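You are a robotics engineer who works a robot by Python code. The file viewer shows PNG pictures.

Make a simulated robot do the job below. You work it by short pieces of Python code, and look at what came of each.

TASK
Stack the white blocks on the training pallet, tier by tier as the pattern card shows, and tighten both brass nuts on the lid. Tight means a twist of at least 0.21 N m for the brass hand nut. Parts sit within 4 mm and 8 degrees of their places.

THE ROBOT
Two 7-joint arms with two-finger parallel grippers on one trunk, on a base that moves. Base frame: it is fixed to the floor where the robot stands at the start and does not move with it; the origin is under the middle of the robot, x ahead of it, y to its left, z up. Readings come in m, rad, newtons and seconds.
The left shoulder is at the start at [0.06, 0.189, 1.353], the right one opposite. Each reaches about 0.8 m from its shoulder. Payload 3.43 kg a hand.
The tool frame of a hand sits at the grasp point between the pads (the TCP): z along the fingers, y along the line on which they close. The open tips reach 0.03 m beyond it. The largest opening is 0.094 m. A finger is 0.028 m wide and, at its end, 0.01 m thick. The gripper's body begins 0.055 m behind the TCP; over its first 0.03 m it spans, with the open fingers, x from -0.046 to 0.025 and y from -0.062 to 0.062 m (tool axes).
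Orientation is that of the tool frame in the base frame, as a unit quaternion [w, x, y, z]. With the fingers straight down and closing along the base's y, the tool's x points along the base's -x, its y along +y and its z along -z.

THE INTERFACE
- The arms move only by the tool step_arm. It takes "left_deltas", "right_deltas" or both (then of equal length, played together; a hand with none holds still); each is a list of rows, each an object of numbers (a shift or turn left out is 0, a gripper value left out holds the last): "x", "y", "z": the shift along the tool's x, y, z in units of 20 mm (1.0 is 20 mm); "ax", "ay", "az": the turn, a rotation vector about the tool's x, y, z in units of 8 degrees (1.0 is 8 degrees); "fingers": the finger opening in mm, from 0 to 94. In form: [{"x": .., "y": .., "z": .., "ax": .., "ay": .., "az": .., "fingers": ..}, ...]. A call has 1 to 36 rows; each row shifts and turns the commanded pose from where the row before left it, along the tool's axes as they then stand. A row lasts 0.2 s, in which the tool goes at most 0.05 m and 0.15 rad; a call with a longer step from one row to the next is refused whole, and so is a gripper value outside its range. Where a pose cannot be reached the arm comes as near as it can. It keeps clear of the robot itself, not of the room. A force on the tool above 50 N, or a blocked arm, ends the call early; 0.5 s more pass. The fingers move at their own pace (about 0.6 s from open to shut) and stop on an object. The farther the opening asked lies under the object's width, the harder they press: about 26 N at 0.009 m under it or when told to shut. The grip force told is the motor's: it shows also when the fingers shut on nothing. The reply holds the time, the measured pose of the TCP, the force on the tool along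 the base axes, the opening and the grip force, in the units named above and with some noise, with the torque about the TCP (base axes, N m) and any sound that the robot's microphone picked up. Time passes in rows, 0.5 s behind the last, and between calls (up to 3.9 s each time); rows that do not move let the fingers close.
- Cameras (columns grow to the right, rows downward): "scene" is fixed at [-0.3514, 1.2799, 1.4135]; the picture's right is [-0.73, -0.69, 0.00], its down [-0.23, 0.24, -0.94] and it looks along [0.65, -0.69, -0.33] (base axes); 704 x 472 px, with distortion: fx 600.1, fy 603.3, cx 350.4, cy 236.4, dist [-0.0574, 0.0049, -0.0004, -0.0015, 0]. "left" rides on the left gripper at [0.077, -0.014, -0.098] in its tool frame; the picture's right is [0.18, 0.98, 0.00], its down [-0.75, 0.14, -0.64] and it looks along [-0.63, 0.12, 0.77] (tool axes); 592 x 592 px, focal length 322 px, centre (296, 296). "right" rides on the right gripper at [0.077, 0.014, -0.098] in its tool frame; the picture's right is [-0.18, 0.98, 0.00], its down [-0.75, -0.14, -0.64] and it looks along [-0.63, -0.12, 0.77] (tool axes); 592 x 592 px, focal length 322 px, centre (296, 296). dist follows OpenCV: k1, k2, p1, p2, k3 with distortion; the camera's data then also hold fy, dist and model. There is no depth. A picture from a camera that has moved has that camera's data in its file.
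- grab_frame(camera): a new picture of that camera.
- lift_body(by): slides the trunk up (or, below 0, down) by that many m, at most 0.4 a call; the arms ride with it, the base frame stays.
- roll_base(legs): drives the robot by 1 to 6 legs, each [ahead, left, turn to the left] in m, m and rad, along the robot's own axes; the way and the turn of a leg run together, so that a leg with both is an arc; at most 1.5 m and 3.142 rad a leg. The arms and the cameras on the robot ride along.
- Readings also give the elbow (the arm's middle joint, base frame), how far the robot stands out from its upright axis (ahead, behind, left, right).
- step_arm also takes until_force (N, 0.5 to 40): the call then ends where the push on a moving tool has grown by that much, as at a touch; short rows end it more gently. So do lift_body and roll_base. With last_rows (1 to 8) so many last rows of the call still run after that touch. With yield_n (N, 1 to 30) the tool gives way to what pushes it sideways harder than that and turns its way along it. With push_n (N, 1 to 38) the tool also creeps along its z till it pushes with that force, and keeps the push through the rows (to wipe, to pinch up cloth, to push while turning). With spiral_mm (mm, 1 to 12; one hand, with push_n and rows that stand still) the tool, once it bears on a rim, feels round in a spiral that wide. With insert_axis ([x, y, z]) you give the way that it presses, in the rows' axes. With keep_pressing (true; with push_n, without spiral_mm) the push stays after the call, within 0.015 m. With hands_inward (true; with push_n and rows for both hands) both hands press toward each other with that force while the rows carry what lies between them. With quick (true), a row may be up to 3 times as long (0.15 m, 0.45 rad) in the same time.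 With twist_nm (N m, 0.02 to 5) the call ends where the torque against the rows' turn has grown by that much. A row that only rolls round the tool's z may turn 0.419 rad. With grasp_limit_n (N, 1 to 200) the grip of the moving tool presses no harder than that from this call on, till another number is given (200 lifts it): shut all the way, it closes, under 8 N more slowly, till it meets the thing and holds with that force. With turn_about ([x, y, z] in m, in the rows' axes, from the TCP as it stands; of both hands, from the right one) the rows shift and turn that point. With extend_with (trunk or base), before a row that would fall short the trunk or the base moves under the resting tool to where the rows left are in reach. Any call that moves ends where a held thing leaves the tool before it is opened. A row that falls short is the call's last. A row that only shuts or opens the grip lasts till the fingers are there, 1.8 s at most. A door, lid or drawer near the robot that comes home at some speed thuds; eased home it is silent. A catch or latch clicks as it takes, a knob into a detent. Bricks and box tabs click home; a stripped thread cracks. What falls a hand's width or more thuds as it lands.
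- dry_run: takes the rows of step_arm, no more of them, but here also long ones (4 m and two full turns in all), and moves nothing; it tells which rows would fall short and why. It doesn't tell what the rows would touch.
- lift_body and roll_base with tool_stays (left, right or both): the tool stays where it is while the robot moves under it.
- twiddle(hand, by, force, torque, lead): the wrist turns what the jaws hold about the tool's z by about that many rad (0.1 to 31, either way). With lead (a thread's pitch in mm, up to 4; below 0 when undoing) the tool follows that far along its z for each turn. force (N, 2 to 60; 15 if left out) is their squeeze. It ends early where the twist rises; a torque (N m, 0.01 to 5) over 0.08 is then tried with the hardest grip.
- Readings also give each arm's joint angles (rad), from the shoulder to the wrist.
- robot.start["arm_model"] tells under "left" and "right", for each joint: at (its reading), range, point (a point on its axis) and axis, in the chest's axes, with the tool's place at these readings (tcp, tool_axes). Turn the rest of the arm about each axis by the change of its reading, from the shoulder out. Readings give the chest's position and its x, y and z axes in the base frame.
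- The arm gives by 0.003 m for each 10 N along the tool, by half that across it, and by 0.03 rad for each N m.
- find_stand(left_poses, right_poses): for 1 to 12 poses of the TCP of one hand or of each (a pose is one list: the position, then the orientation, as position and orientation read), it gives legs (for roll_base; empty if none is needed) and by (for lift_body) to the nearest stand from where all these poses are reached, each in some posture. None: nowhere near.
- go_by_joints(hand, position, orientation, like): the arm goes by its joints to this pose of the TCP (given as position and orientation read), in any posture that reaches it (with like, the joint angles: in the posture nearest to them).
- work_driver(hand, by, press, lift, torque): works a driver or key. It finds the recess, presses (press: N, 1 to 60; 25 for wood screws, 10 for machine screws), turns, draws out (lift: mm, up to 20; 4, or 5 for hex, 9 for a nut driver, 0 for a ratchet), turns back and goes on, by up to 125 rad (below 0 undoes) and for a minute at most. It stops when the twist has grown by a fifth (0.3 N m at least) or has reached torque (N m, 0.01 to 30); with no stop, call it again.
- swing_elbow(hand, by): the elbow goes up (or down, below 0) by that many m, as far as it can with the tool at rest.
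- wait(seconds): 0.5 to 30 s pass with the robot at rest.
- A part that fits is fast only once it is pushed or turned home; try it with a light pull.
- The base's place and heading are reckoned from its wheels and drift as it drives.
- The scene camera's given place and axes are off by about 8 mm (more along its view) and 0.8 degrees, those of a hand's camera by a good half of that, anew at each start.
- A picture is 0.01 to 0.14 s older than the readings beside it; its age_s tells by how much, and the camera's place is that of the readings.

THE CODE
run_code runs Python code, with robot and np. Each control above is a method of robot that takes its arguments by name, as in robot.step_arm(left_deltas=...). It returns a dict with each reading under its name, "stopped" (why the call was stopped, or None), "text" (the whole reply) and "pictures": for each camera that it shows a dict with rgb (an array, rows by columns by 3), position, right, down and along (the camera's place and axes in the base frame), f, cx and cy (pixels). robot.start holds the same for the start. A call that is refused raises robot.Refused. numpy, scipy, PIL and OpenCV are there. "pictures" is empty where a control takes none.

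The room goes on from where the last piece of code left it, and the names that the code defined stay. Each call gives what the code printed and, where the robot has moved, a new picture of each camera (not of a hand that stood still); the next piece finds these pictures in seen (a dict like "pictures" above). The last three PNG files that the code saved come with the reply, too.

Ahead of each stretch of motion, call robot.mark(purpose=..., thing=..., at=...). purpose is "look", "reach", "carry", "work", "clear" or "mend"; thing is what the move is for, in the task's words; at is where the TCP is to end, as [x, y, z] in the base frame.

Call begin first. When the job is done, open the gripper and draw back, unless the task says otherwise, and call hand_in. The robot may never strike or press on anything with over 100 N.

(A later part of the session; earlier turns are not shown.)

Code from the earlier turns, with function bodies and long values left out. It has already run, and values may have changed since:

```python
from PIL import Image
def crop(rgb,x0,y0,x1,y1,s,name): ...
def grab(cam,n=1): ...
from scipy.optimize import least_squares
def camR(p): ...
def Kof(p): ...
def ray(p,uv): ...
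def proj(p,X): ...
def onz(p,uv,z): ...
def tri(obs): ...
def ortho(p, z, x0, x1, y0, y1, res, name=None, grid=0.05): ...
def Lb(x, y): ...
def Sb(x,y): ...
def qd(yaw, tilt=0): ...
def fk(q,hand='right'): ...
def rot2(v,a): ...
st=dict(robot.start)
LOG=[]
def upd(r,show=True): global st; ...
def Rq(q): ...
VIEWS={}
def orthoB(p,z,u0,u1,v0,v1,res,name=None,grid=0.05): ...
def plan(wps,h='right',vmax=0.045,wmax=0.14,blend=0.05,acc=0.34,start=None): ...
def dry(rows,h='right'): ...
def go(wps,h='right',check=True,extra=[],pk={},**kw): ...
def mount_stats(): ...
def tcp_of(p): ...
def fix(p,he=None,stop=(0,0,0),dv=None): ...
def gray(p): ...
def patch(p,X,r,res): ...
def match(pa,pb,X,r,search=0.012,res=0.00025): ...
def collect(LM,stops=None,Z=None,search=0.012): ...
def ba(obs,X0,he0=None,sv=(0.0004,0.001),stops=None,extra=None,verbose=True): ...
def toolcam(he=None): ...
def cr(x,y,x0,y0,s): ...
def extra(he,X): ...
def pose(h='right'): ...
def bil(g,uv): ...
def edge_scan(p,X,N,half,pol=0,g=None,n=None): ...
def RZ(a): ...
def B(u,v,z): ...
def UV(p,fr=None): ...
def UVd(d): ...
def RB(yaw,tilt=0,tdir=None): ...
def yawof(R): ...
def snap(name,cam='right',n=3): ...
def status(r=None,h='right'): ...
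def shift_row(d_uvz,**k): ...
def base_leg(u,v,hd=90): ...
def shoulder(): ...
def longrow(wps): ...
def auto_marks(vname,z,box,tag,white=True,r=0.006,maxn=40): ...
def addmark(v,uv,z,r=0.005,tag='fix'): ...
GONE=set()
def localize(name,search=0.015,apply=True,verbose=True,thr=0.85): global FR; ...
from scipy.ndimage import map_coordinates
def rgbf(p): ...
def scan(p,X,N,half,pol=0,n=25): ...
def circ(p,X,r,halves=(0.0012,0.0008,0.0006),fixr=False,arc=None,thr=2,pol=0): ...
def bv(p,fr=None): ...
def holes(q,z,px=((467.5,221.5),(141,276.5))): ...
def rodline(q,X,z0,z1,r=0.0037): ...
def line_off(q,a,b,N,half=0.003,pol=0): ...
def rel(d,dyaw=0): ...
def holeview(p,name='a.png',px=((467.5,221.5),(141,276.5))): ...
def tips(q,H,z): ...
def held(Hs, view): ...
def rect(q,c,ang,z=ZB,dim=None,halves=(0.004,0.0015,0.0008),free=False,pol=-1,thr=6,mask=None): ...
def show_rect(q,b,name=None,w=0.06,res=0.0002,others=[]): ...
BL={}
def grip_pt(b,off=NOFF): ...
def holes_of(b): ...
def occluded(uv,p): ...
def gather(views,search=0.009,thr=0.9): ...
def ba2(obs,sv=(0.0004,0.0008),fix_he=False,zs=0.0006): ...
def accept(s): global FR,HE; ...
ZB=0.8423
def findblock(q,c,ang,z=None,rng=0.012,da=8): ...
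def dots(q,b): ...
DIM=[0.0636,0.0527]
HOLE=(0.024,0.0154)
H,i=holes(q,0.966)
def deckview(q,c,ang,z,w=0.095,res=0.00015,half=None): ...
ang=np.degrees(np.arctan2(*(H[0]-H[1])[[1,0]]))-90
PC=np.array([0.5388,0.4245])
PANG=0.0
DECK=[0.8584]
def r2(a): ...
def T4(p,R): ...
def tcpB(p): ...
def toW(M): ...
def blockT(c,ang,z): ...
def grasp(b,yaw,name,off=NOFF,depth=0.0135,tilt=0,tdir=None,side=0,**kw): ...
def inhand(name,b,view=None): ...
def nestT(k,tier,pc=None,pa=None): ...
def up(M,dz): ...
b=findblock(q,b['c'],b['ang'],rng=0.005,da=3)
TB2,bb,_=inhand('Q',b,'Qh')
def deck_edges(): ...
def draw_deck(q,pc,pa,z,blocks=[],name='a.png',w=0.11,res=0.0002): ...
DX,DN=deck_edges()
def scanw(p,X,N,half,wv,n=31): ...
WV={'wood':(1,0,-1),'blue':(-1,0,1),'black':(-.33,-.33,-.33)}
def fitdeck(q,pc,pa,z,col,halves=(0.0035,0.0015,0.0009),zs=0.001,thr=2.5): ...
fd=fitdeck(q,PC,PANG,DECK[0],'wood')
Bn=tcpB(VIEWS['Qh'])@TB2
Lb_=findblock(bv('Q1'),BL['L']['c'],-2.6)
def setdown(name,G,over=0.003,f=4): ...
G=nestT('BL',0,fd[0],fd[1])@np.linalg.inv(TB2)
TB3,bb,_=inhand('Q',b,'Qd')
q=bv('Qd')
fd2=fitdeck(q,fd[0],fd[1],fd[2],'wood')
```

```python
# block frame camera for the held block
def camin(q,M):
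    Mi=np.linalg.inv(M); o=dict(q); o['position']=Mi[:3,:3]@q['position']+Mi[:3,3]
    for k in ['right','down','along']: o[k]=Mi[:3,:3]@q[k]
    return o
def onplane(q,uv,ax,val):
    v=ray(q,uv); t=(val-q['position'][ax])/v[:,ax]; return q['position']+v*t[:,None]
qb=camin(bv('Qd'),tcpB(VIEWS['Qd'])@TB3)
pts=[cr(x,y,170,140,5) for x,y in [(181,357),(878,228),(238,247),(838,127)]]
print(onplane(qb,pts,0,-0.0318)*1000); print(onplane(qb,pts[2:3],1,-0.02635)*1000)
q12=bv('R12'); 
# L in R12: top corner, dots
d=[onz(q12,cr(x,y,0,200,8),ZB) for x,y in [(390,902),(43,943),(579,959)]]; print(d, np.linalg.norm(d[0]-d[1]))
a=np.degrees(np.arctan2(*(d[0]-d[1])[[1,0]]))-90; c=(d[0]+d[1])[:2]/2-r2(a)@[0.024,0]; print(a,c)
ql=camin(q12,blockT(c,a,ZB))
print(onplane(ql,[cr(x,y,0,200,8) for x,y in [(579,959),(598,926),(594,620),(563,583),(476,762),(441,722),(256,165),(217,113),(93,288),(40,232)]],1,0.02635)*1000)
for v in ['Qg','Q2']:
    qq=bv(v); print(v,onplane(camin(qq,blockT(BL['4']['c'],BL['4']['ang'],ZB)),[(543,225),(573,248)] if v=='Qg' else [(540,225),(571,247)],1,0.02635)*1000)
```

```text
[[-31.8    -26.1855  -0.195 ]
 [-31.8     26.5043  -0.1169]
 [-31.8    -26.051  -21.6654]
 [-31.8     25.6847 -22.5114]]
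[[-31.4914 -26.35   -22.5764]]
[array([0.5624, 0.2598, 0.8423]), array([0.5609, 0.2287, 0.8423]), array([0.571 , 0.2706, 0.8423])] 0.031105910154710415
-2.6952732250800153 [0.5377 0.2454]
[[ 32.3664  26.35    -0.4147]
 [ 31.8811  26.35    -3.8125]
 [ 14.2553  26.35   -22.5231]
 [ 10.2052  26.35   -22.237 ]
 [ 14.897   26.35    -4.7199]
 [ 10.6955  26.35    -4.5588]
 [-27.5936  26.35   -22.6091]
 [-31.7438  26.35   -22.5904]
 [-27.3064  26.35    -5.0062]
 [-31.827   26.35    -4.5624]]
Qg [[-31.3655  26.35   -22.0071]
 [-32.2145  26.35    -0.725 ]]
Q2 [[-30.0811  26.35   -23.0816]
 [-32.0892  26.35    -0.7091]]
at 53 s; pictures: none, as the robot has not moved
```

```python
BH=0.0224; DECK[0]=0.8582
def release(thing,w=66,ztop=1.015):
    c=UV(pose()[0]); robot.mark(purpose='clear',thing=thing,at=list(B(c[0],c[1],ztop)))
    upd(robot.step_arm(right_deltas=[{'fingers':w}]),False); return c
def gpose(b,yaw,off,depth=0.0135,tilt=0,tdir=None,side=0,back=0):
    g=grip_pt(b,off)+r2(b['ang'])@[0,side]; R=RB(yaw,tilt,tdir); zt=UVd(R.as_matrix()[:,2])
    P=np.array([g[0],g[1],b['z']-0.002])-zt*(0.032-depth)
    return B(*(P-zt*back)),R
def look(name,view,rng=0.012,da=6):
    snap(view); q=bv(view); b=findblock(q,BL[name]['c'],BL[name]['ang'],rng=rng,da=da)
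    print(name,'moved mm',((b['c']-BL[name]['c'])*1000).round(1),b); BL[name]=b; show_rect(q,b,'a.png',w=0.1,res=0.0003); return b
def grasp(name,yaw,off,fing=45,**k):
    b=BL[name]; P,R=gpose(b,yaw,off,**k); P0,_=gpose(b,yaw,off,back=0.03,**k)
    r=go([(P0,R),(P,R)],pk=dict(vmax=0.025,blend=0.015),extra=[{},{'fingers':fing},{}],grasp_limit_n=9)
    if r is None: return None
    snap(name+'g'); TB,bb,q=inhand(name,b); print('in hand',TB[:3,3],bb['n'],bb['score'],'turned %.1f'%(bb['ang']-b['ang']))
    ok=st['right_gripper_width']>0.049 and st['right_gripper_force']>4 and bb['score']>55
    if ok: GONE.add(name)
    return TB if ok else None
BL['K']=findblock(bv('R3'),BL['K']['c'],-74)
c=release('white block Q'); R=pose()[1]
P,RK=gpose(BL['K'],BL['K']['ang'],0.004,back=0.06)
robot.mark(purpose='reach',thing='white block K',at=list(gpose(BL['K'],BL['K']['ang'],0.004)[0]))
r=go([(B(c[0],c[1],1.02),R),(B(0.68,0.25,1.02),RB(-20)),(B(0.735,-0.2,0.98),RB(-65),68),(P,RK,68)],pk=dict(blend=0.05))
look('K','K1');
```

```text
t 59.6 stop: None | uvz [ 0.7275 -0.3111  0.9153] yaw -74.29 zax [-0.0042  0.005  -1.    ] w 0.0678 gf 0.0 F [0.3 0.1 0.4] T [ 0.    0.   -0.01]
   q [2.238, 0.801, 0.635, 1.258, 0.007, 0.452, 0.576] base [ 0.2169 -0.0853] hd 87.61 chest z 1.2542
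   rows 23 miss mm [-3.7  2.2 -3.5] deg 0.42
K moved mm [0.1 0.8] {'c': array([ 0.7302, -0.3087]), 'ang': np.float64(-74.02857089233099), 'dim': array([0.0636, 0.0527]), 'n': array([22, 22, 22, 22]), 'err': 0.07633881456198471, 'z': 0.8423, 'score': 88}
at 60 s; pictures: scene, right, a.png
```

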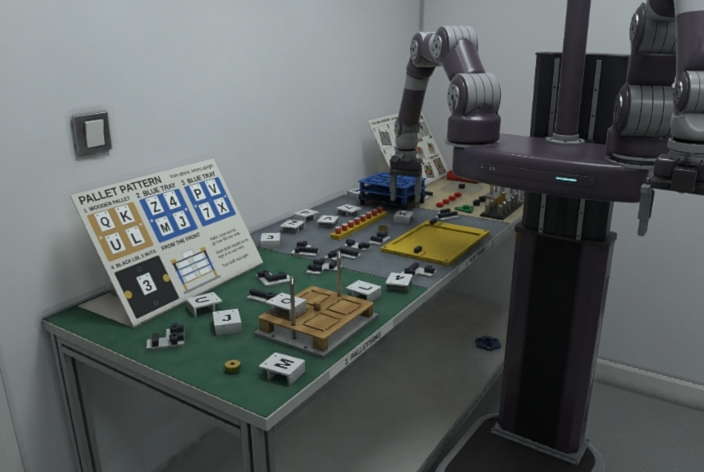

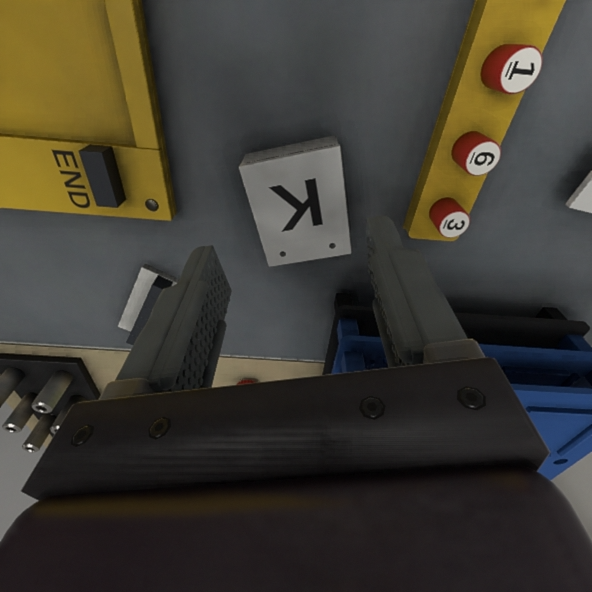

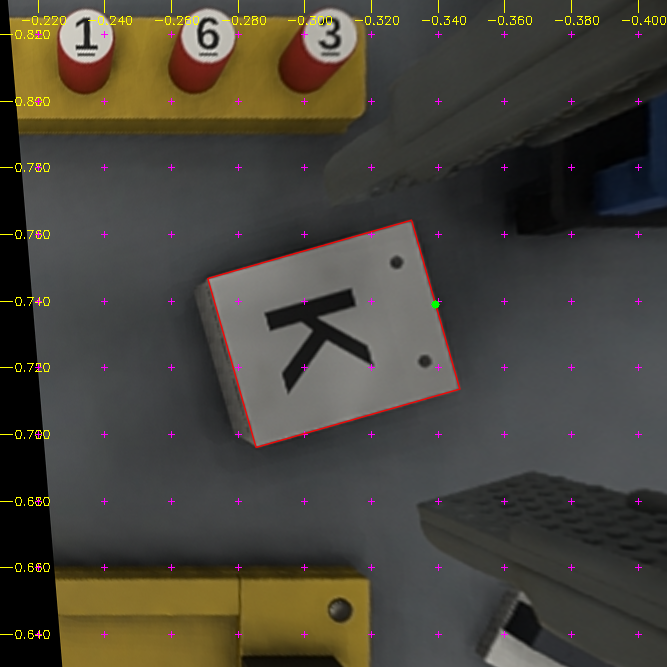

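```python
TBK=grasp('K',BL['K']['ang'],0.004)
def hover(name,TB,k,tier,via,col,zup=0.13,pk=dict(blend=0.035,vmax=0.04),lift=0.07):
    G=nestT(k,tier)@np.linalg.inv(TB); p,R=pose(); c=UV(p)
    robot.mark(purpose='carry',thing='white block '+name,at=list(toW(G)[0]))
    wps=([(B(c[0],c[1],c[2]+lift),R)] if lift else [])+via+[toW(up(G,zup)),toW(up(G,0.015))]
    r=go(wps,pk=pk)
    if r is None: return None
    return aim(name,k,tier,col)
def aim(name,k,tier,col):
    snap(name+'h'); TB2,bb,_=inhand(name,BL[name],name+'h'); q=bv(name+'h')
    fd=fitdeck(q,PC,PANG,DECK[tier],col); Bn=tcpB(VIEWS[name+'h'])@TB2; N=nestT(k,tier,fd[0],fd[1])
    print('in hand',TB2[:3,3],bb['n'],'deck',fd,'to go mm',((N-Bn)[:3,3]*1000).round(1)); draw_deck(q,*fd[:3],res=0.00028)
    N[2,3]=fd[2]+BH
    return N@np.linalg.inv(TB2),fd
if TBK is not None:
    G,fd=hover('K',TBK,'BR',0,[(B(0.70,-0.05,1.01),RB(-40))],'wood',zup=0.125)
```

```text
t 63.2 stop: None | uvz [ 0.731  -0.3127  0.8596] yaw -74.23 zax [-0.0013 -0.0012 -1.    ] w 0.0527 gf 7.9 F [ 0.3 -0.3 -0.5] T [ 0.03 -0.03 -0.02]
   q [2.232, 0.983, 0.627, 1.134, -0.003, 0.396, 0.59] base [ 0.2169 -0.0853] hd 87.61 chest z 1.2542
    ['right_mean force: [-0.08, 0.02, -0.06]']
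   rows 8 miss mm [-0.3 -0.2  0.8] deg 0.23
in hand [ 0.0015 -0.0003  0.0173] [22 11 22 22] 77 turned -0.5
t 69.2 stop: None | uvz [0.5864 0.3835 0.913 ] yaw 0.39 zax [ 0.006  -0.0035 -1.    ] w 0.0527 gf 7.9 F [ 0.1 -0.6  0.3] T [-0.   -0.01 -0.02]
   q [0.354, 0.908, 0.552, 1.155, -0.01, 0.527, 1.169] base [ 0.2169 -0.0853] hd 87.61 chest z 1.254
   rows 25 miss mm [-2.5 -1.3  0. ] deg 0.32
in hand [ 0.0016 -0.0003  0.0173] [15 11 22 21] deck (array([0.5408, 0.4231]), np.float64(0.003945502001457352), np.float64(0.8591992377270696), {'back': 1, 'front': 0, 'left': 14, 'right': 24}) to go mm [  4.6  -0.  -15. ]
at 69 s; pictures: scene, right, a.png
```

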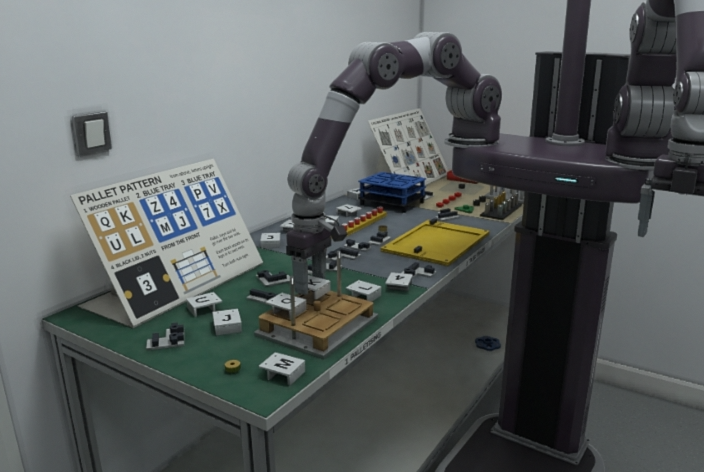

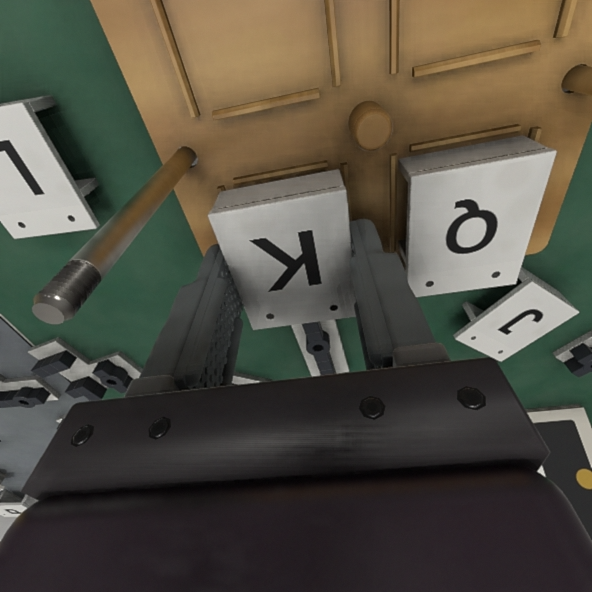

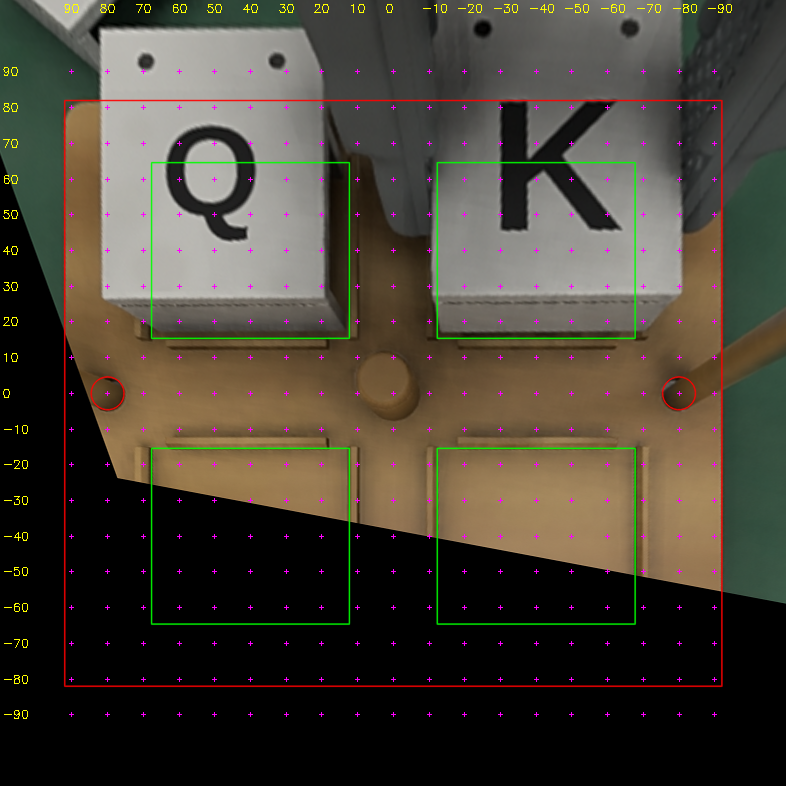

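```python
def valley(q,X,N,half,n=41):
    t=np.linspace(-half,half,n); W=X[:,None,:]+t[None,:,None]*N[:,None,:]
    uv=proj(q,W.reshape(-1,3)).reshape(len(X),n,2)
    I=np.mean([map_coordinates(c,[uv[...,1],uv[...,0]],order=3,mode='nearest',prefilter=False) for c in rgbf(q)],0)
    ok=(uv.min((1,2))>1)&(uv.max((1,2))<590); return t,I,ok
def ribs(q,pc,pa,z):
    """offset (mm) of the dark faces of the ribs beside the centre lines"""
    out={}; cam=(q['position'][:2]-pc)@r2(pa)
    for nm,ax,pos,rng in [('u+',0,0.0124,(0.022,0.058)),('u-',0,-0.0124,(0.022,0.058)),('v+',1,0.0093,(0.019,0.06)),('v-',1,-0.0093,(0.019,0.06))]:
        if (cam[ax]-pos)*np.sign(pos)>-0.02: continue
        for s in (1,-1):
            P=np.zeros((12,2)); P[:,ax]=pos; P[:,1-ax]=s*np.linspace(*rng,12); n=np.zeros(2); n[ax]=1
            X=np.c_[P@r2(pa).T+pc,np.full(12,z+0.00125)]; N=np.tile(np.r_[r2(pa)@n,0],(12,1))
            t,I,ok=valley(q,X,N,0.002)
            if ok.sum()<5: continue
            m=np.median(I[ok],0); i=m.argmin(); con=min(m[0],m[-1])-m[i]
            if con>2: out[nm+('a' if s>0 else 'b')]=(round(t[i]*1000,2),round(con))
    return out
print(ribs(bv('R10'),(H[0]+H[1])[:2]/2,ang,H[0][2]))
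print(ribs(bv('Qd'),*fd2[:3])); print(ribs(bv('Kh'),*fd[:3]))
bq=findblock(bv('Kh'),nestT('BL',0,fd[0],fd[1])[:2,3],0,z=fd[2]+BH,rng=0.005,da=3); print(bq,nestT('BL',0,fd[0],fd[1])[:2,3])
```

```text
{'u+a': (np.float64(0.3), 16), 'u+b': (np.float64(0.2), 33), 'v-a': (np.float64(0.6), 3), 'v-b': (np.float64(-0.2), 36)}
{'u+a': (np.float64(-0.2), 22), 'u+b': (np.float64(-0.2), 30), 'v-a': (np.float64(-0.3), 42), 'v-b': (np.float64(-0.3), 65)}
{'u+a': (np.float64(-0.2), 24), 'u+b': (np.float64(-0.1), 22), 'v+a': (np.float64(0.3), 9), 'v+b': (np.float64(0.2), 48)}
{'c': array([0.59 , 0.463]), 'ang': np.float64(0.4889572892870636), 'dim': array([0.0636, 0.0527]), 'n': array([ 6, 22, 22, 20]), 'err': 0.14679741662856155, 'z': np.float64(0.8815992377270696), 'score': 87} [0.5895 0.4631]
at 69 s; pictures: none, as the robot has not moved
```

```python
def setdown(name,G,col='wood',fd=None,k=None,tier=0,over=0.003,f=4):
    r=go([toW(up(G,0.006)),toW(up(G,-over))],pk=dict(vmax=0.005,acc=0.5,blend=0.002),until_force=f,extra=[{}])
    snap(name+'d'); TB3,bb,_=inhand(name,BL[name],name+'d'); q=bv(name+'d')
    f2=fitdeck(q,fd[0],fd[1],fd[2],col,halves=(0.0015,0.0009)); Bn=tcpB(VIEWS[name+'d'])@TB3; N=nestT(k,tier,f2[0],f2[1]); N[2,3]=f2[2]+BH
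    e=(Bn-N)[:3,3]*1000; print('   seated: off mm',e.round(1),'deg %.1f'%(np.degrees(np.arctan2(Bn[1,0],Bn[0,0]))-f2[1]),'in hand',TB3[:3,3],f2[3],ribs(q,*f2[:3]))
    crop(q['rgb'],150,100,430,360,3,'b.png')
    return abs(e[2])<1.7 and abs(e[:2]).max()<2.0
ok=setdown('K',G,'wood',fd,'BR',0)
if ok:
    c=release('white block K'); R=pose()[1]
    BL['L'].update(c=np.array([0.5377,0.2454]),ang=-2.6)
    P,RL=gpose(BL['L'],-2.6,-0.028,back=0.06)
    robot.mark(purpose='reach',thing='white block L',at=list(gpose(BL['L'],-2.6,-0.028)[0]))
    r=go([(B(c[0],c[1],1.025),R),(B(0.52,0.25,1.025),RL,62),(P,RL,62)],pk=dict(blend=0.03))
    look('L','L1')
```

```text
t 70.8 stop: stopped in row 6 (right hand): the force on the tool changed by as much as was asked; the commanded pose now lies on the row's line, as far along as the tool got | uvz [0.5905 0.3831 0.8988] yaw 0.45 zax [ 0.0053 -0.0052 -1.    ] w 0.0527 gf 7.5 F [ 0.3  0.1 -0.1] T [ 0.    0.02 -0.01]
   q [0.365, 0.953, 0.546, 1.124, -0.01, 0.517, 1.159] base [ 0.2169 -0.0853] hd 87.61 chest z 1.254
    ["stopped in row 6 (right hand): the force on the tool changed by as much as was asked; the commanded pose now lies on the row's line, as far along as the tool got"]
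   rows 6 miss mm [-0.6 -0.4  2.9] deg 0.41
   seated: off mm [ 0.8 -0.8  0.2] deg 0.2 in hand [ 0.0015 -0.0004  0.0173] {'back': 1, 'front': 0, 'left': 6, 'right': 24} {'u+a': (np.float64(0.2), 28), 'u+b': (np.float64(0.3), 31), 'v+a': (np.float64(0.3), 15)}
t 74.1 stop: None | uvz [0.5088 0.2486 0.92  ] yaw -2.39 zax [ 0.0026 -0.0006 -1.    ] w 0.0625 gf 0.1 F [ 0.9  0.2 -1.1] T [ 0.01 -0.02 -0.02]
   q [0.304, 0.494, 0.876, 1.67, -0.012, 0.098, 1.276] base [ 0.2169 -0.0853] hd 87.61 chest z 1.253
   rows 11 miss mm [-1.   1.9  1.2] deg 0.26
L moved mm [-2.8  0.9] {'c': array([0.5349, 0.2463]), 'ang': np.float64(-2.6744212764544746), 'dim': array([0.0636, 0.0527]), 'n': array([22, 22, 22, 22]), 'err': 0.06275314580657516, 'z': 0.8423, 'score': 88}
at 74 s; pictures: scene, right, b.png, a.png
```

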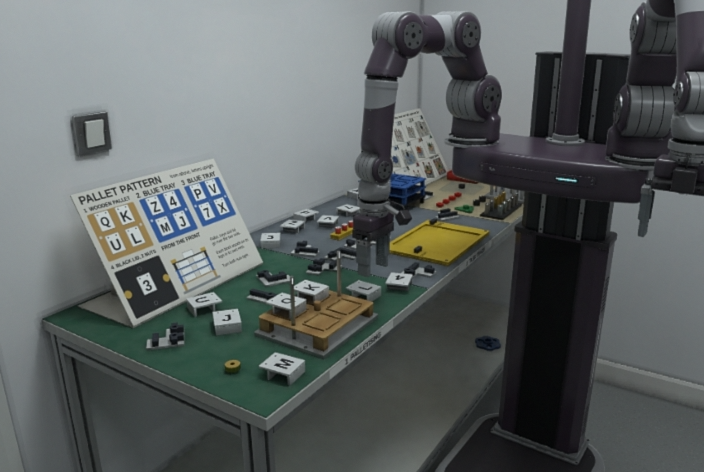

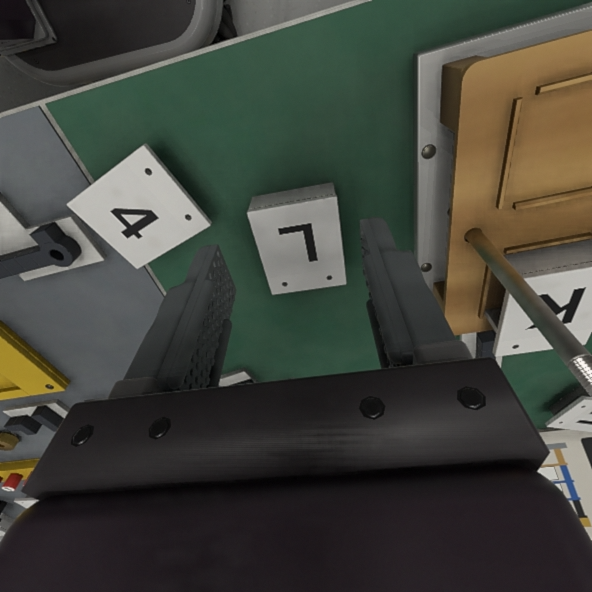

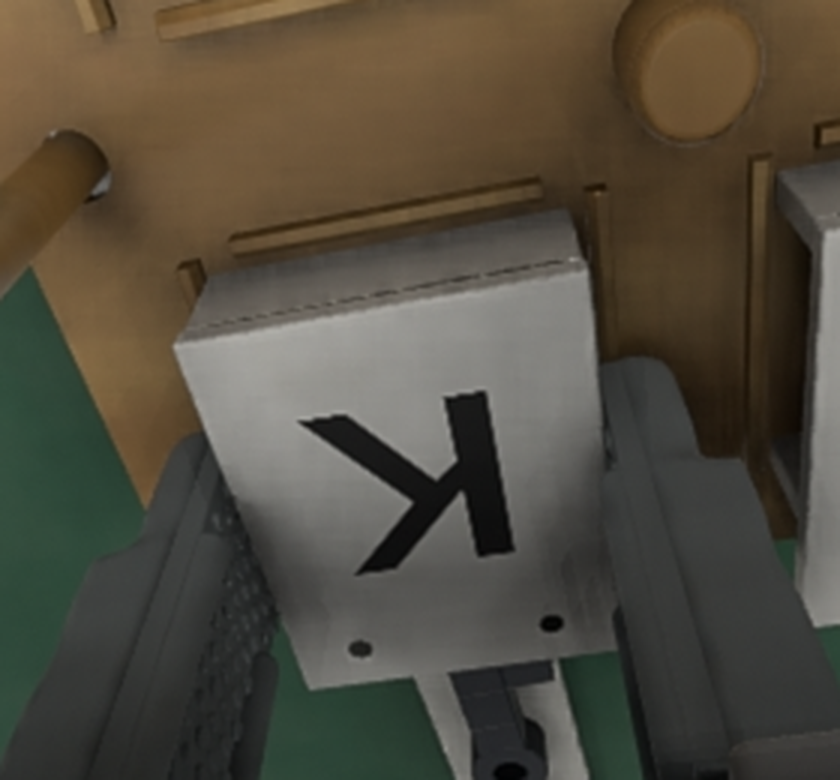

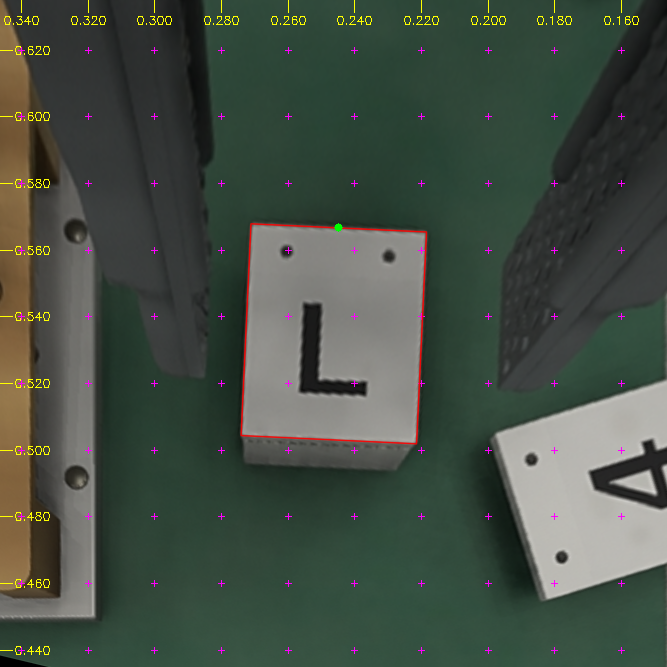

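```python
TBL=grasp('L',BL['L']['ang'],-0.028,side=0.0005)
if TBL is not None:
    G,fd=hover('L',TBL,'FR',0,[(B(0.485,0.262,1.022),RB(-1))],'wood',zup=0.125,lift=0.06,pk=dict(blend=0.025,vmax=0.04))
```

```text
t 76.5 stop: None | uvz [0.5084 0.2462 0.8599] yaw -2.96 zax [ 0.001   0.0008 -1.    ] w 0.0524 gf 7.5 F [1.2 0.6 1.6] T [ 0.02 -0.06 -0.02]
   q [0.304, 0.675, 0.951, 1.489, -0.016, 0.023, 1.288] base [ 0.2169 -0.0853] hd 87.61 chest z 1.253
    ['right_mean force: [-0.09, -0.21, 0.8]']
   rows 8 miss mm [ 1.4 -1.9  1.1] deg 0.29
in hand [-0.029  -0.0005  0.0176] [ 0 13 22 21] 83 turned -0.2
t 79.3 stop: None | uvz [0.4773 0.3868 0.9114] yaw 0.21 zax [-0.0022 -0.0022 -1.    ] w 0.0524 gf 7.3 F [ 0.1 -0.1 -0.4] T [-0.05  0.   -0.02]
   q [0.126, 0.808, 0.646, 1.243, 0.005, 0.442, 1.391] base [ 0.2169 -0.0853] hd 87.61 chest z 1.2535
   rows 12 miss mm [-1.1  1.8 -1.8] deg 0.39
in hand [-0.0289 -0.0004  0.0176] [ 1  8 20 21] deck (array([0.5357, 0.4258]), np.float64(0.16447406459649988), np.float64(0.8576688093495666), {'back': 0, 'front': 34, 'left': 29, 'right': 8}) to go mm [ -1.8  -0.7 -13.1]
at 79 s; pictures: scene, right, a.png
```

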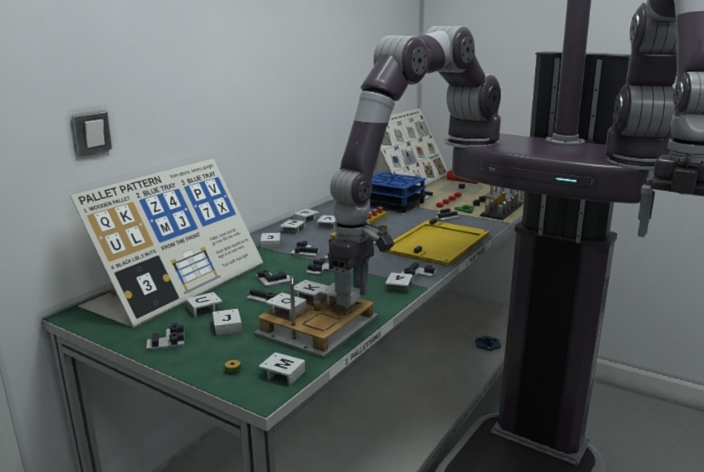

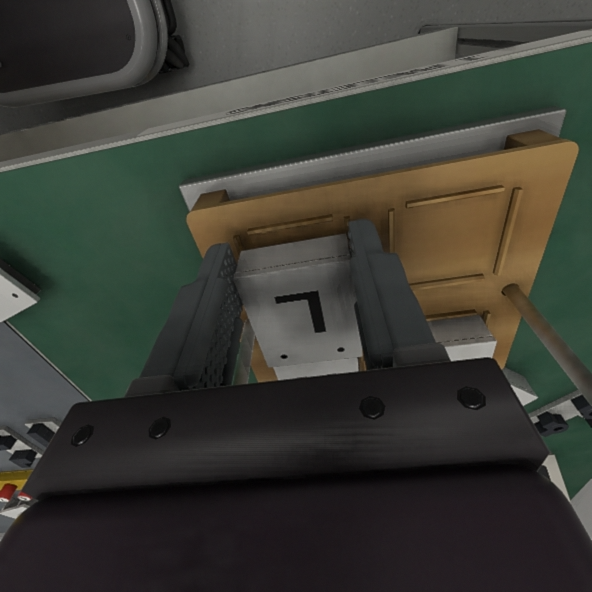

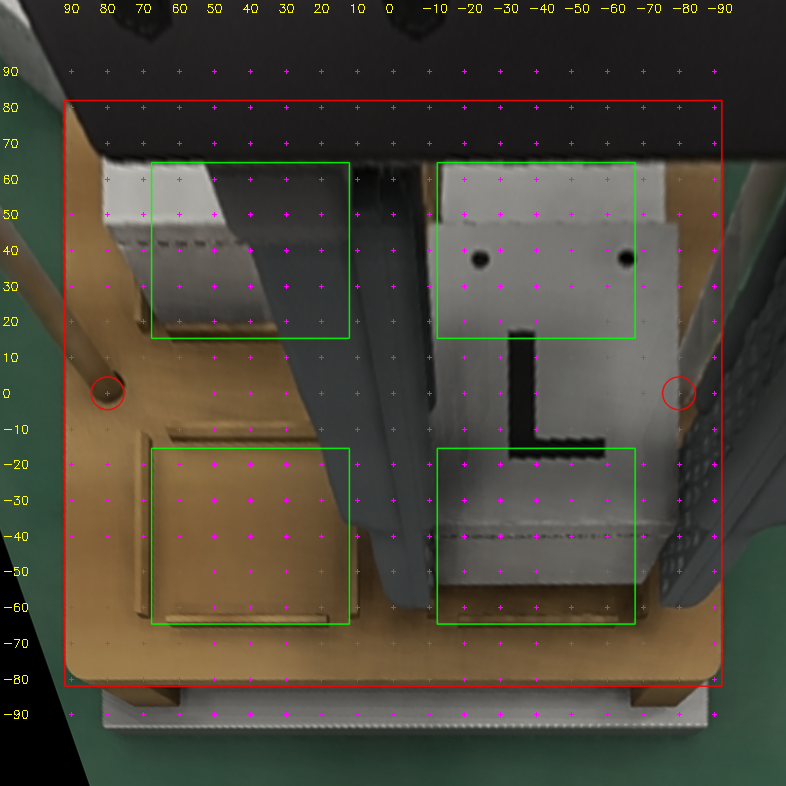

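```python
THK={'wood':0.004,'blue':0.004,'black':0.004}
def fitdeck(q,pc,pa,z,col,halves=(0.0035,0.0015,0.0009),zs=0.001,thr=2.5):
    x=np.array([pc[0],pc[1],pa,z],float)
    for h in halves:
        Rm=r2(x[2]); X=np.c_[DX@Rm.T+x[:2],np.full(len(DX),x[3])]; N=np.c_[DN@Rm.T,np.zeros(len(DX))]
        face=((q['position']-X)*N).sum(1)>0; X[face,2]-=THK[col]
        o,s=scanw(q,X,N,h,WV[col]); uv=proj(q,X+N*(o[:,None]-0.0015)); k=(s>thr)&np.array([not occluded(u,q) for u in uv])
        d=X-np.r_[x[:2],x[3]]; v=X-q['position']
        J=np.c_[N[:,:2],(d[:,0]*N[:,1]-d[:,1]*N[:,0])/0.08,(v[:,:2]*N[:,:2]).sum(1)/-v[:,2]]
        pz=(x[3]-z)*1000
        f=least_squares(lambda y:np.r_[J[k]@y-o[k]*1000,y[:3]*0.03,(y[3]+pz)*0.0005/zs],np.zeros(4),loss='cauchy',f_scale=max(0.2,h*200))
        y=f.x/1000; x+=[y[0],y[1],np.degrees(y[2]/0.08),y[3]]
    good=np.zeros(len(DX),bool); good[np.where(k)[0]]=abs(f.fun[:k.sum()])<0.4
    n={nm:int((good&(DN@d>0.5)).sum()) for nm,d in [('back',(1,0)),('front',(-1,0)),('left',(0,1)),('right',(0,-1))]}
    return x[:2],x[2],x[3],n
G,fd=aim('L','FR',0,'wood'); print(ribs(bv('Lh'),*fd[:3]))
draw_deck(bv('Lh'),*fd[:3]);
```

```text
in hand [-0.0289 -0.0004  0.0176] [ 1  8 20 21] deck (array([0.5372, 0.4258]), np.float64(0.14423518070461927), np.float64(0.8577221474717294), {'back': 0, 'front': 35, 'left': 28, 'right': 9}) to go mm [ -0.3  -0.7 -13.1]
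{'u+a': (np.float64(0.3), 14)}
at 79 s; pictures: a.png
```

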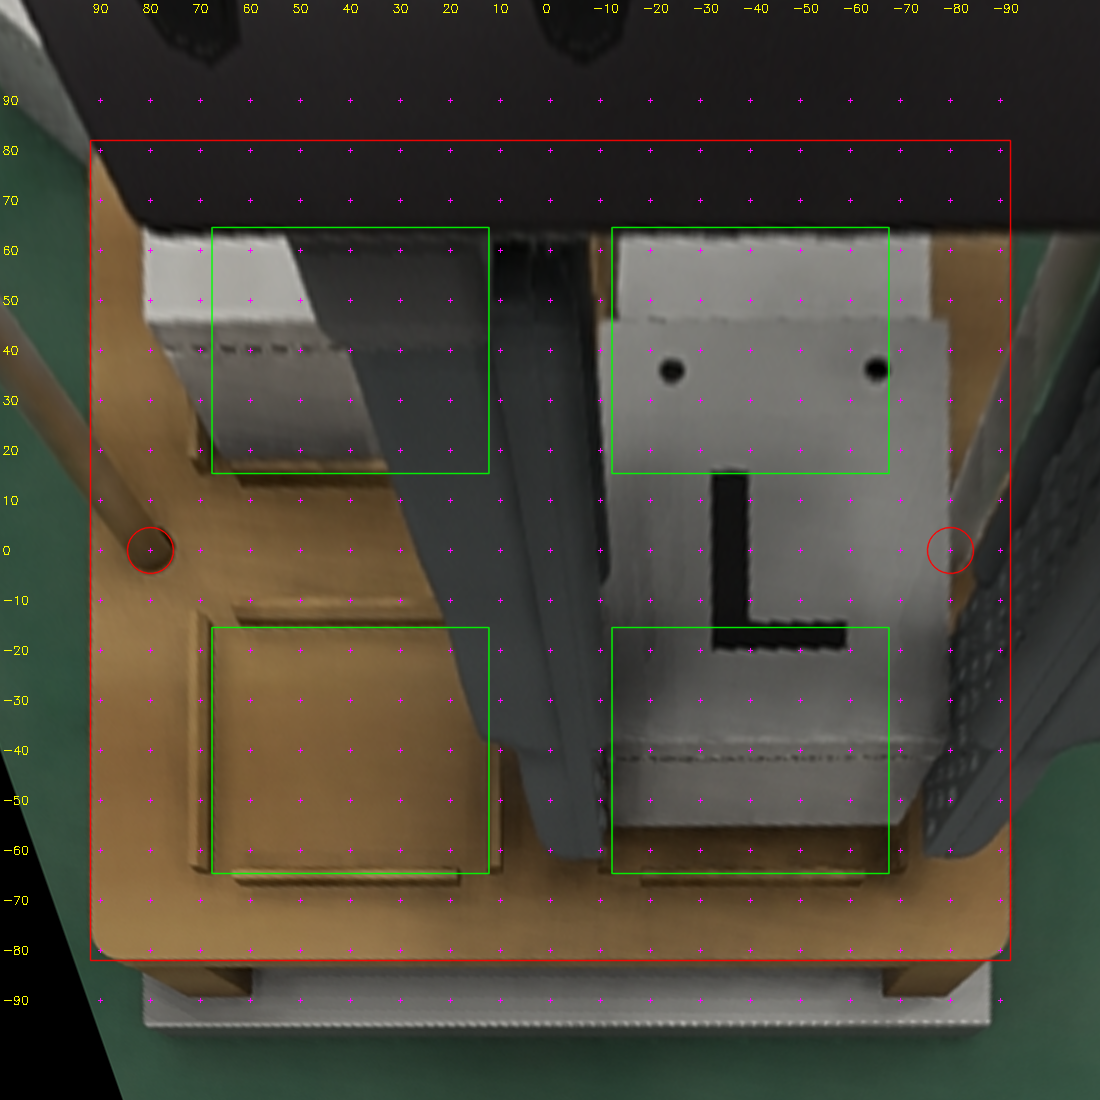

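```python
ok=setdown('L',G,'wood',fd,'FR',0)
ims=[ortho(bv(v),ZB,0.64,0.92,0.40,0.68,0.0005,None,0.02)[:560,:560] for v in ['R1','R8','R9','R10','Qh','Kh']]
Image.fromarray(np.vstack([np.hstack(ims[:3]),np.hstack(ims[3:])])).save('a.png')
```

```text
t 81.0 stop: stopped in row 6 (right hand): the force on the tool changed by as much as was asked; the commanded pose now lies on the row's line, as far along as the tool got | uvz [0.4782 0.3827 0.899 ] yaw 0.25 zax [-0.0026  0.0021 -1.    ] w 0.0524 gf 7.3 F [-0.2  1.   0.2] T [-0.02  0.   -0.03]
   q [0.124, 0.841, 0.653, 1.225, 0.007, 0.419, 1.391] base [ 0.2169 -0.0853] hd 87.61 chest z 1.2534
    ["stopped in row 6 (right hand): the force on the tool changed by as much as was asked; the commanded pose now lies on the row's line, as far along as the tool got"]
   rows 6 miss mm [ 1.2 -3.4  4.3] deg 0.26
   seated: off mm [ 8.3 -5.4  2.2] deg 2.8 in hand [-0.0303 -0.0005  0.0176] {'back': 0, 'front': 1, 'left': 3, 'right': 1} {}
at 81 s; pictures: scene, right, b.png, a.png
```

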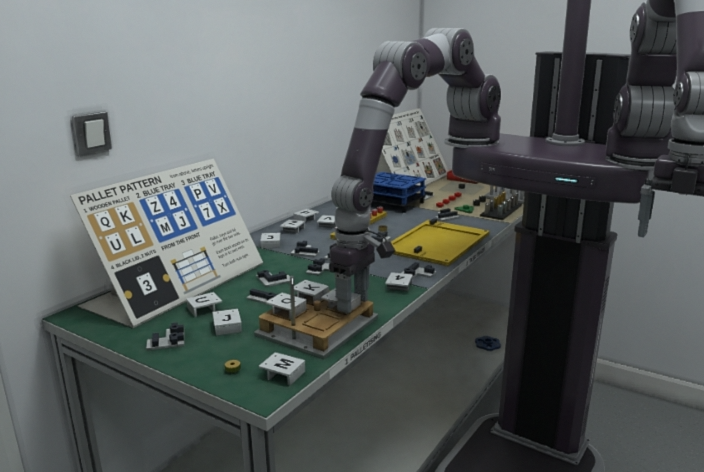

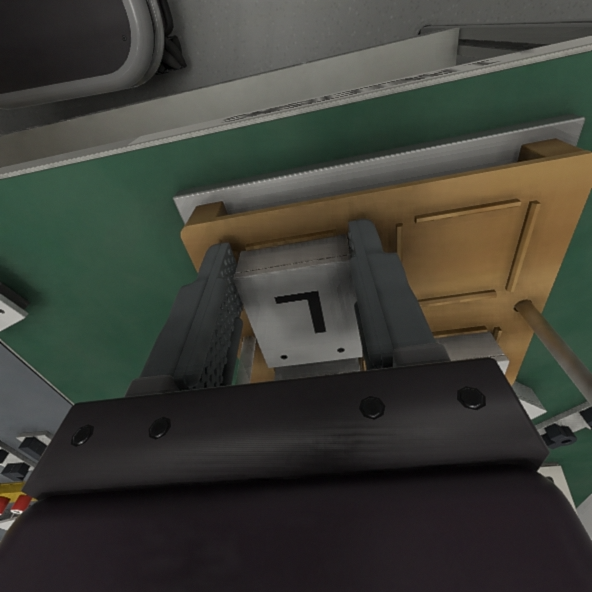

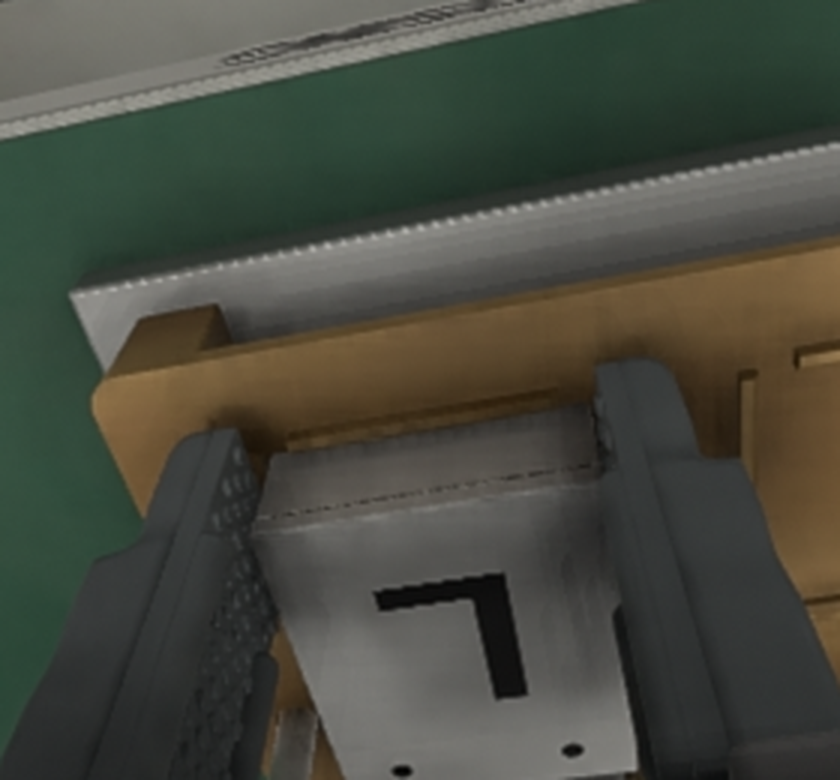

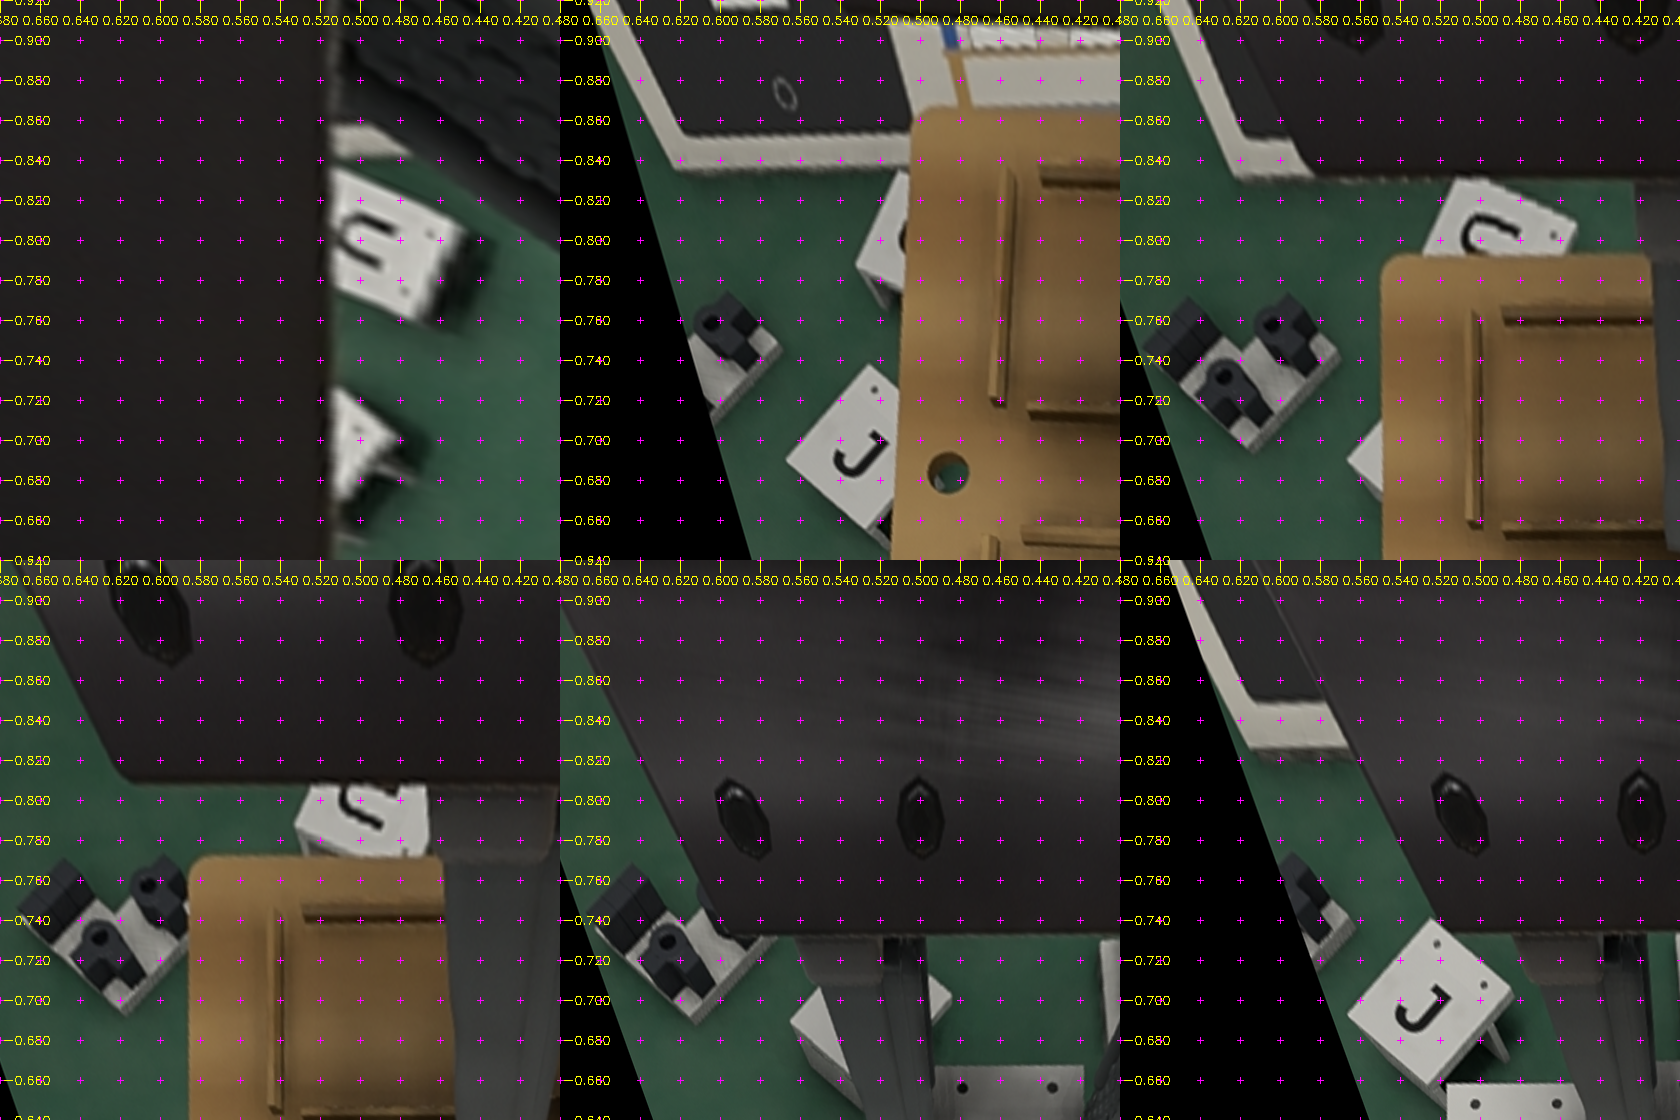

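```python
_fb=findblock
def findblock(q,c,ang,z=None,rng=0.012,da=8):
    b=_fb(q,c,ang,z,rng,da); x=np.r_[b['c'],np.radians(b['ang'])]; z=b['z']; t=np.linspace(-0.42,0.42,22)
    for h in (0.001,0.0007):
        a=np.array([np.cos(x[2]),np.sin(x[2]),0]);bb=np.array([-a[1],a[0],0]);C=np.array([x[0],x[1],z]);X=[];N=[]
        for s in (1,-1):
            X+=[C+s*a*DIM[0]/2+np.outer(t*DIM[1],bb),C+s*bb*DIM[1]/2+np.outer(t*DIM[0],a)];N+=[np.tile(s*a,(22,1)),np.tile(s*bb,(22,1))]
        X=np.vstack(X);N=np.vstack(N);o,s=scan(q,X,N,h,-1);k=s>5; W=np.where(((q['position']-X)*N).sum(1)>0,0.5,1.0)
        X,N,o,W=list(X[k]),list(N[k]),list(o[k]),list(W[k]); nd=0
        for sgn in (1,-1):
            P=C+a*HOLE[0]+sgn*bb*HOLE[1]; Y,r,e,n=circ(q,P,0.0018,halves=(0.0013,0.0008),pol=1,thr=6)
            if n>45 and e<0.15 and 0.0012<r<0.0024:
                nd+=1
                for ax in (a,bb):
                    for _ in range(10): X.append(P);N.append(ax);o.append((Y-P)@ax);W.append(1)
        X,N,o,W=map(np.array,(X,N,o,W)); d=X-C; J=np.c_[N[:,:2],(d[:,0]*N[:,1]-d[:,1]*N[:,0])/0.03]
        f=least_squares(lambda y:np.r_[W*(J@y-o*1000),y*0.01],np.zeros(3),loss='soft_l1',f_scale=0.3); y=f.x/1000; x+=[y[0],y[1],y[2]/0.03]
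    b.update(c=x[:2],ang=np.degrees(x[2]),dots=nd); return b
for v in ['Lg','Lh','Ld']:
    TB3,bb,_=inhand('L',BL['L'],v); print(v,TB3[:3,3],bb['ang'],bb['dots'])
q=bv('Ld'); f2=fitdeck(q,fd[0],fd[1],fd[2],'wood',halves=(0.005,0.002,0.0009)); print(f2,ribs(q,*f2[:3]))
Bn=tcpB(VIEWS['Ld'])@TB3; N=nestT('FR',0,f2[0],f2[1]); N[2,3]=f2[2]+BH; print((Bn-N)[:3,3]*1000)
draw_deck(q,*f2[:3]); print(LOG[-1]['text'])
```

```text
Lg [-0.03   -0.0004  0.0176] -2.7036068495181493 2
Lh [-0.03   -0.0004  0.0176] -2.719652210113239 2
Ld [-0.0303 -0.0004  0.0176] -2.8159603215353184 2
(array([0.5391, 0.4225]), np.float64(0.15829959605292943), np.float64(0.8592825328862508), {'back': 0, 'front': 35, 'left': 21, 'right': 7}) {'u+a': (np.float64(0.3), 12)}
[ 0.6293 -0.0147 -0.3759]
time_s: 81.0
left_position: [-0.1333, 0.2501, 1.1098]
left_orientation: [0.0, 0.76, -0.65, 0.001]
left_wrist_force: [-0.4, -0.3, -0.2]
left_ft_torque: [-0.03, -0.03, 0.02]
left_gripper_width: 0.0937
left_gripper_force: 0.0
left_joint angles: [0.417, 0.187, 0.325, 2.1, 0.0, 0.531, -0.417]
left_elbow: [-0.0429, 0.1089, 1.5328]
right_position: [0.3891, 0.4747, 0.8986]
right_orientation: [-0.001, -0.104, 0.995, 0.001]
right_wrist_force: [-0.4, 0.9, 0.2]
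right_ft_torque: [-0.02, 0.0, -0.03]
right_gripper_width: 0.0524
right_gripper_force: 7.3
right_joint angles: [0.124, 0.841, 0.653, 1.225, 0.007, 0.419, 1.391]
right_elbow: [0.3973, 0.3321, 1.3377]
right joints allow a turn about the tool's z of: [1.571, -4.363]
trunk travel left (down, up): [-0.826, 0.164]
robot x, y, heading: [0.2288, -0.0367, 1.732]
stands out: [0.53, 0.247, 0.374, 0.287]
chest position: [0.2278, -0.0356, 1.2534]
chest axes: [[-0.156, 0.9878, -0.0018], [-0.9878, -0.156, -0.0002], [-0.0004, 0.0017, 1.0]]
stopped in row 6 (right hand): the force on the tool changed by as much as was asked; the commanded pose now lies on the row's line, as far along as the tool got
at 81 s; pictures: a.png
```

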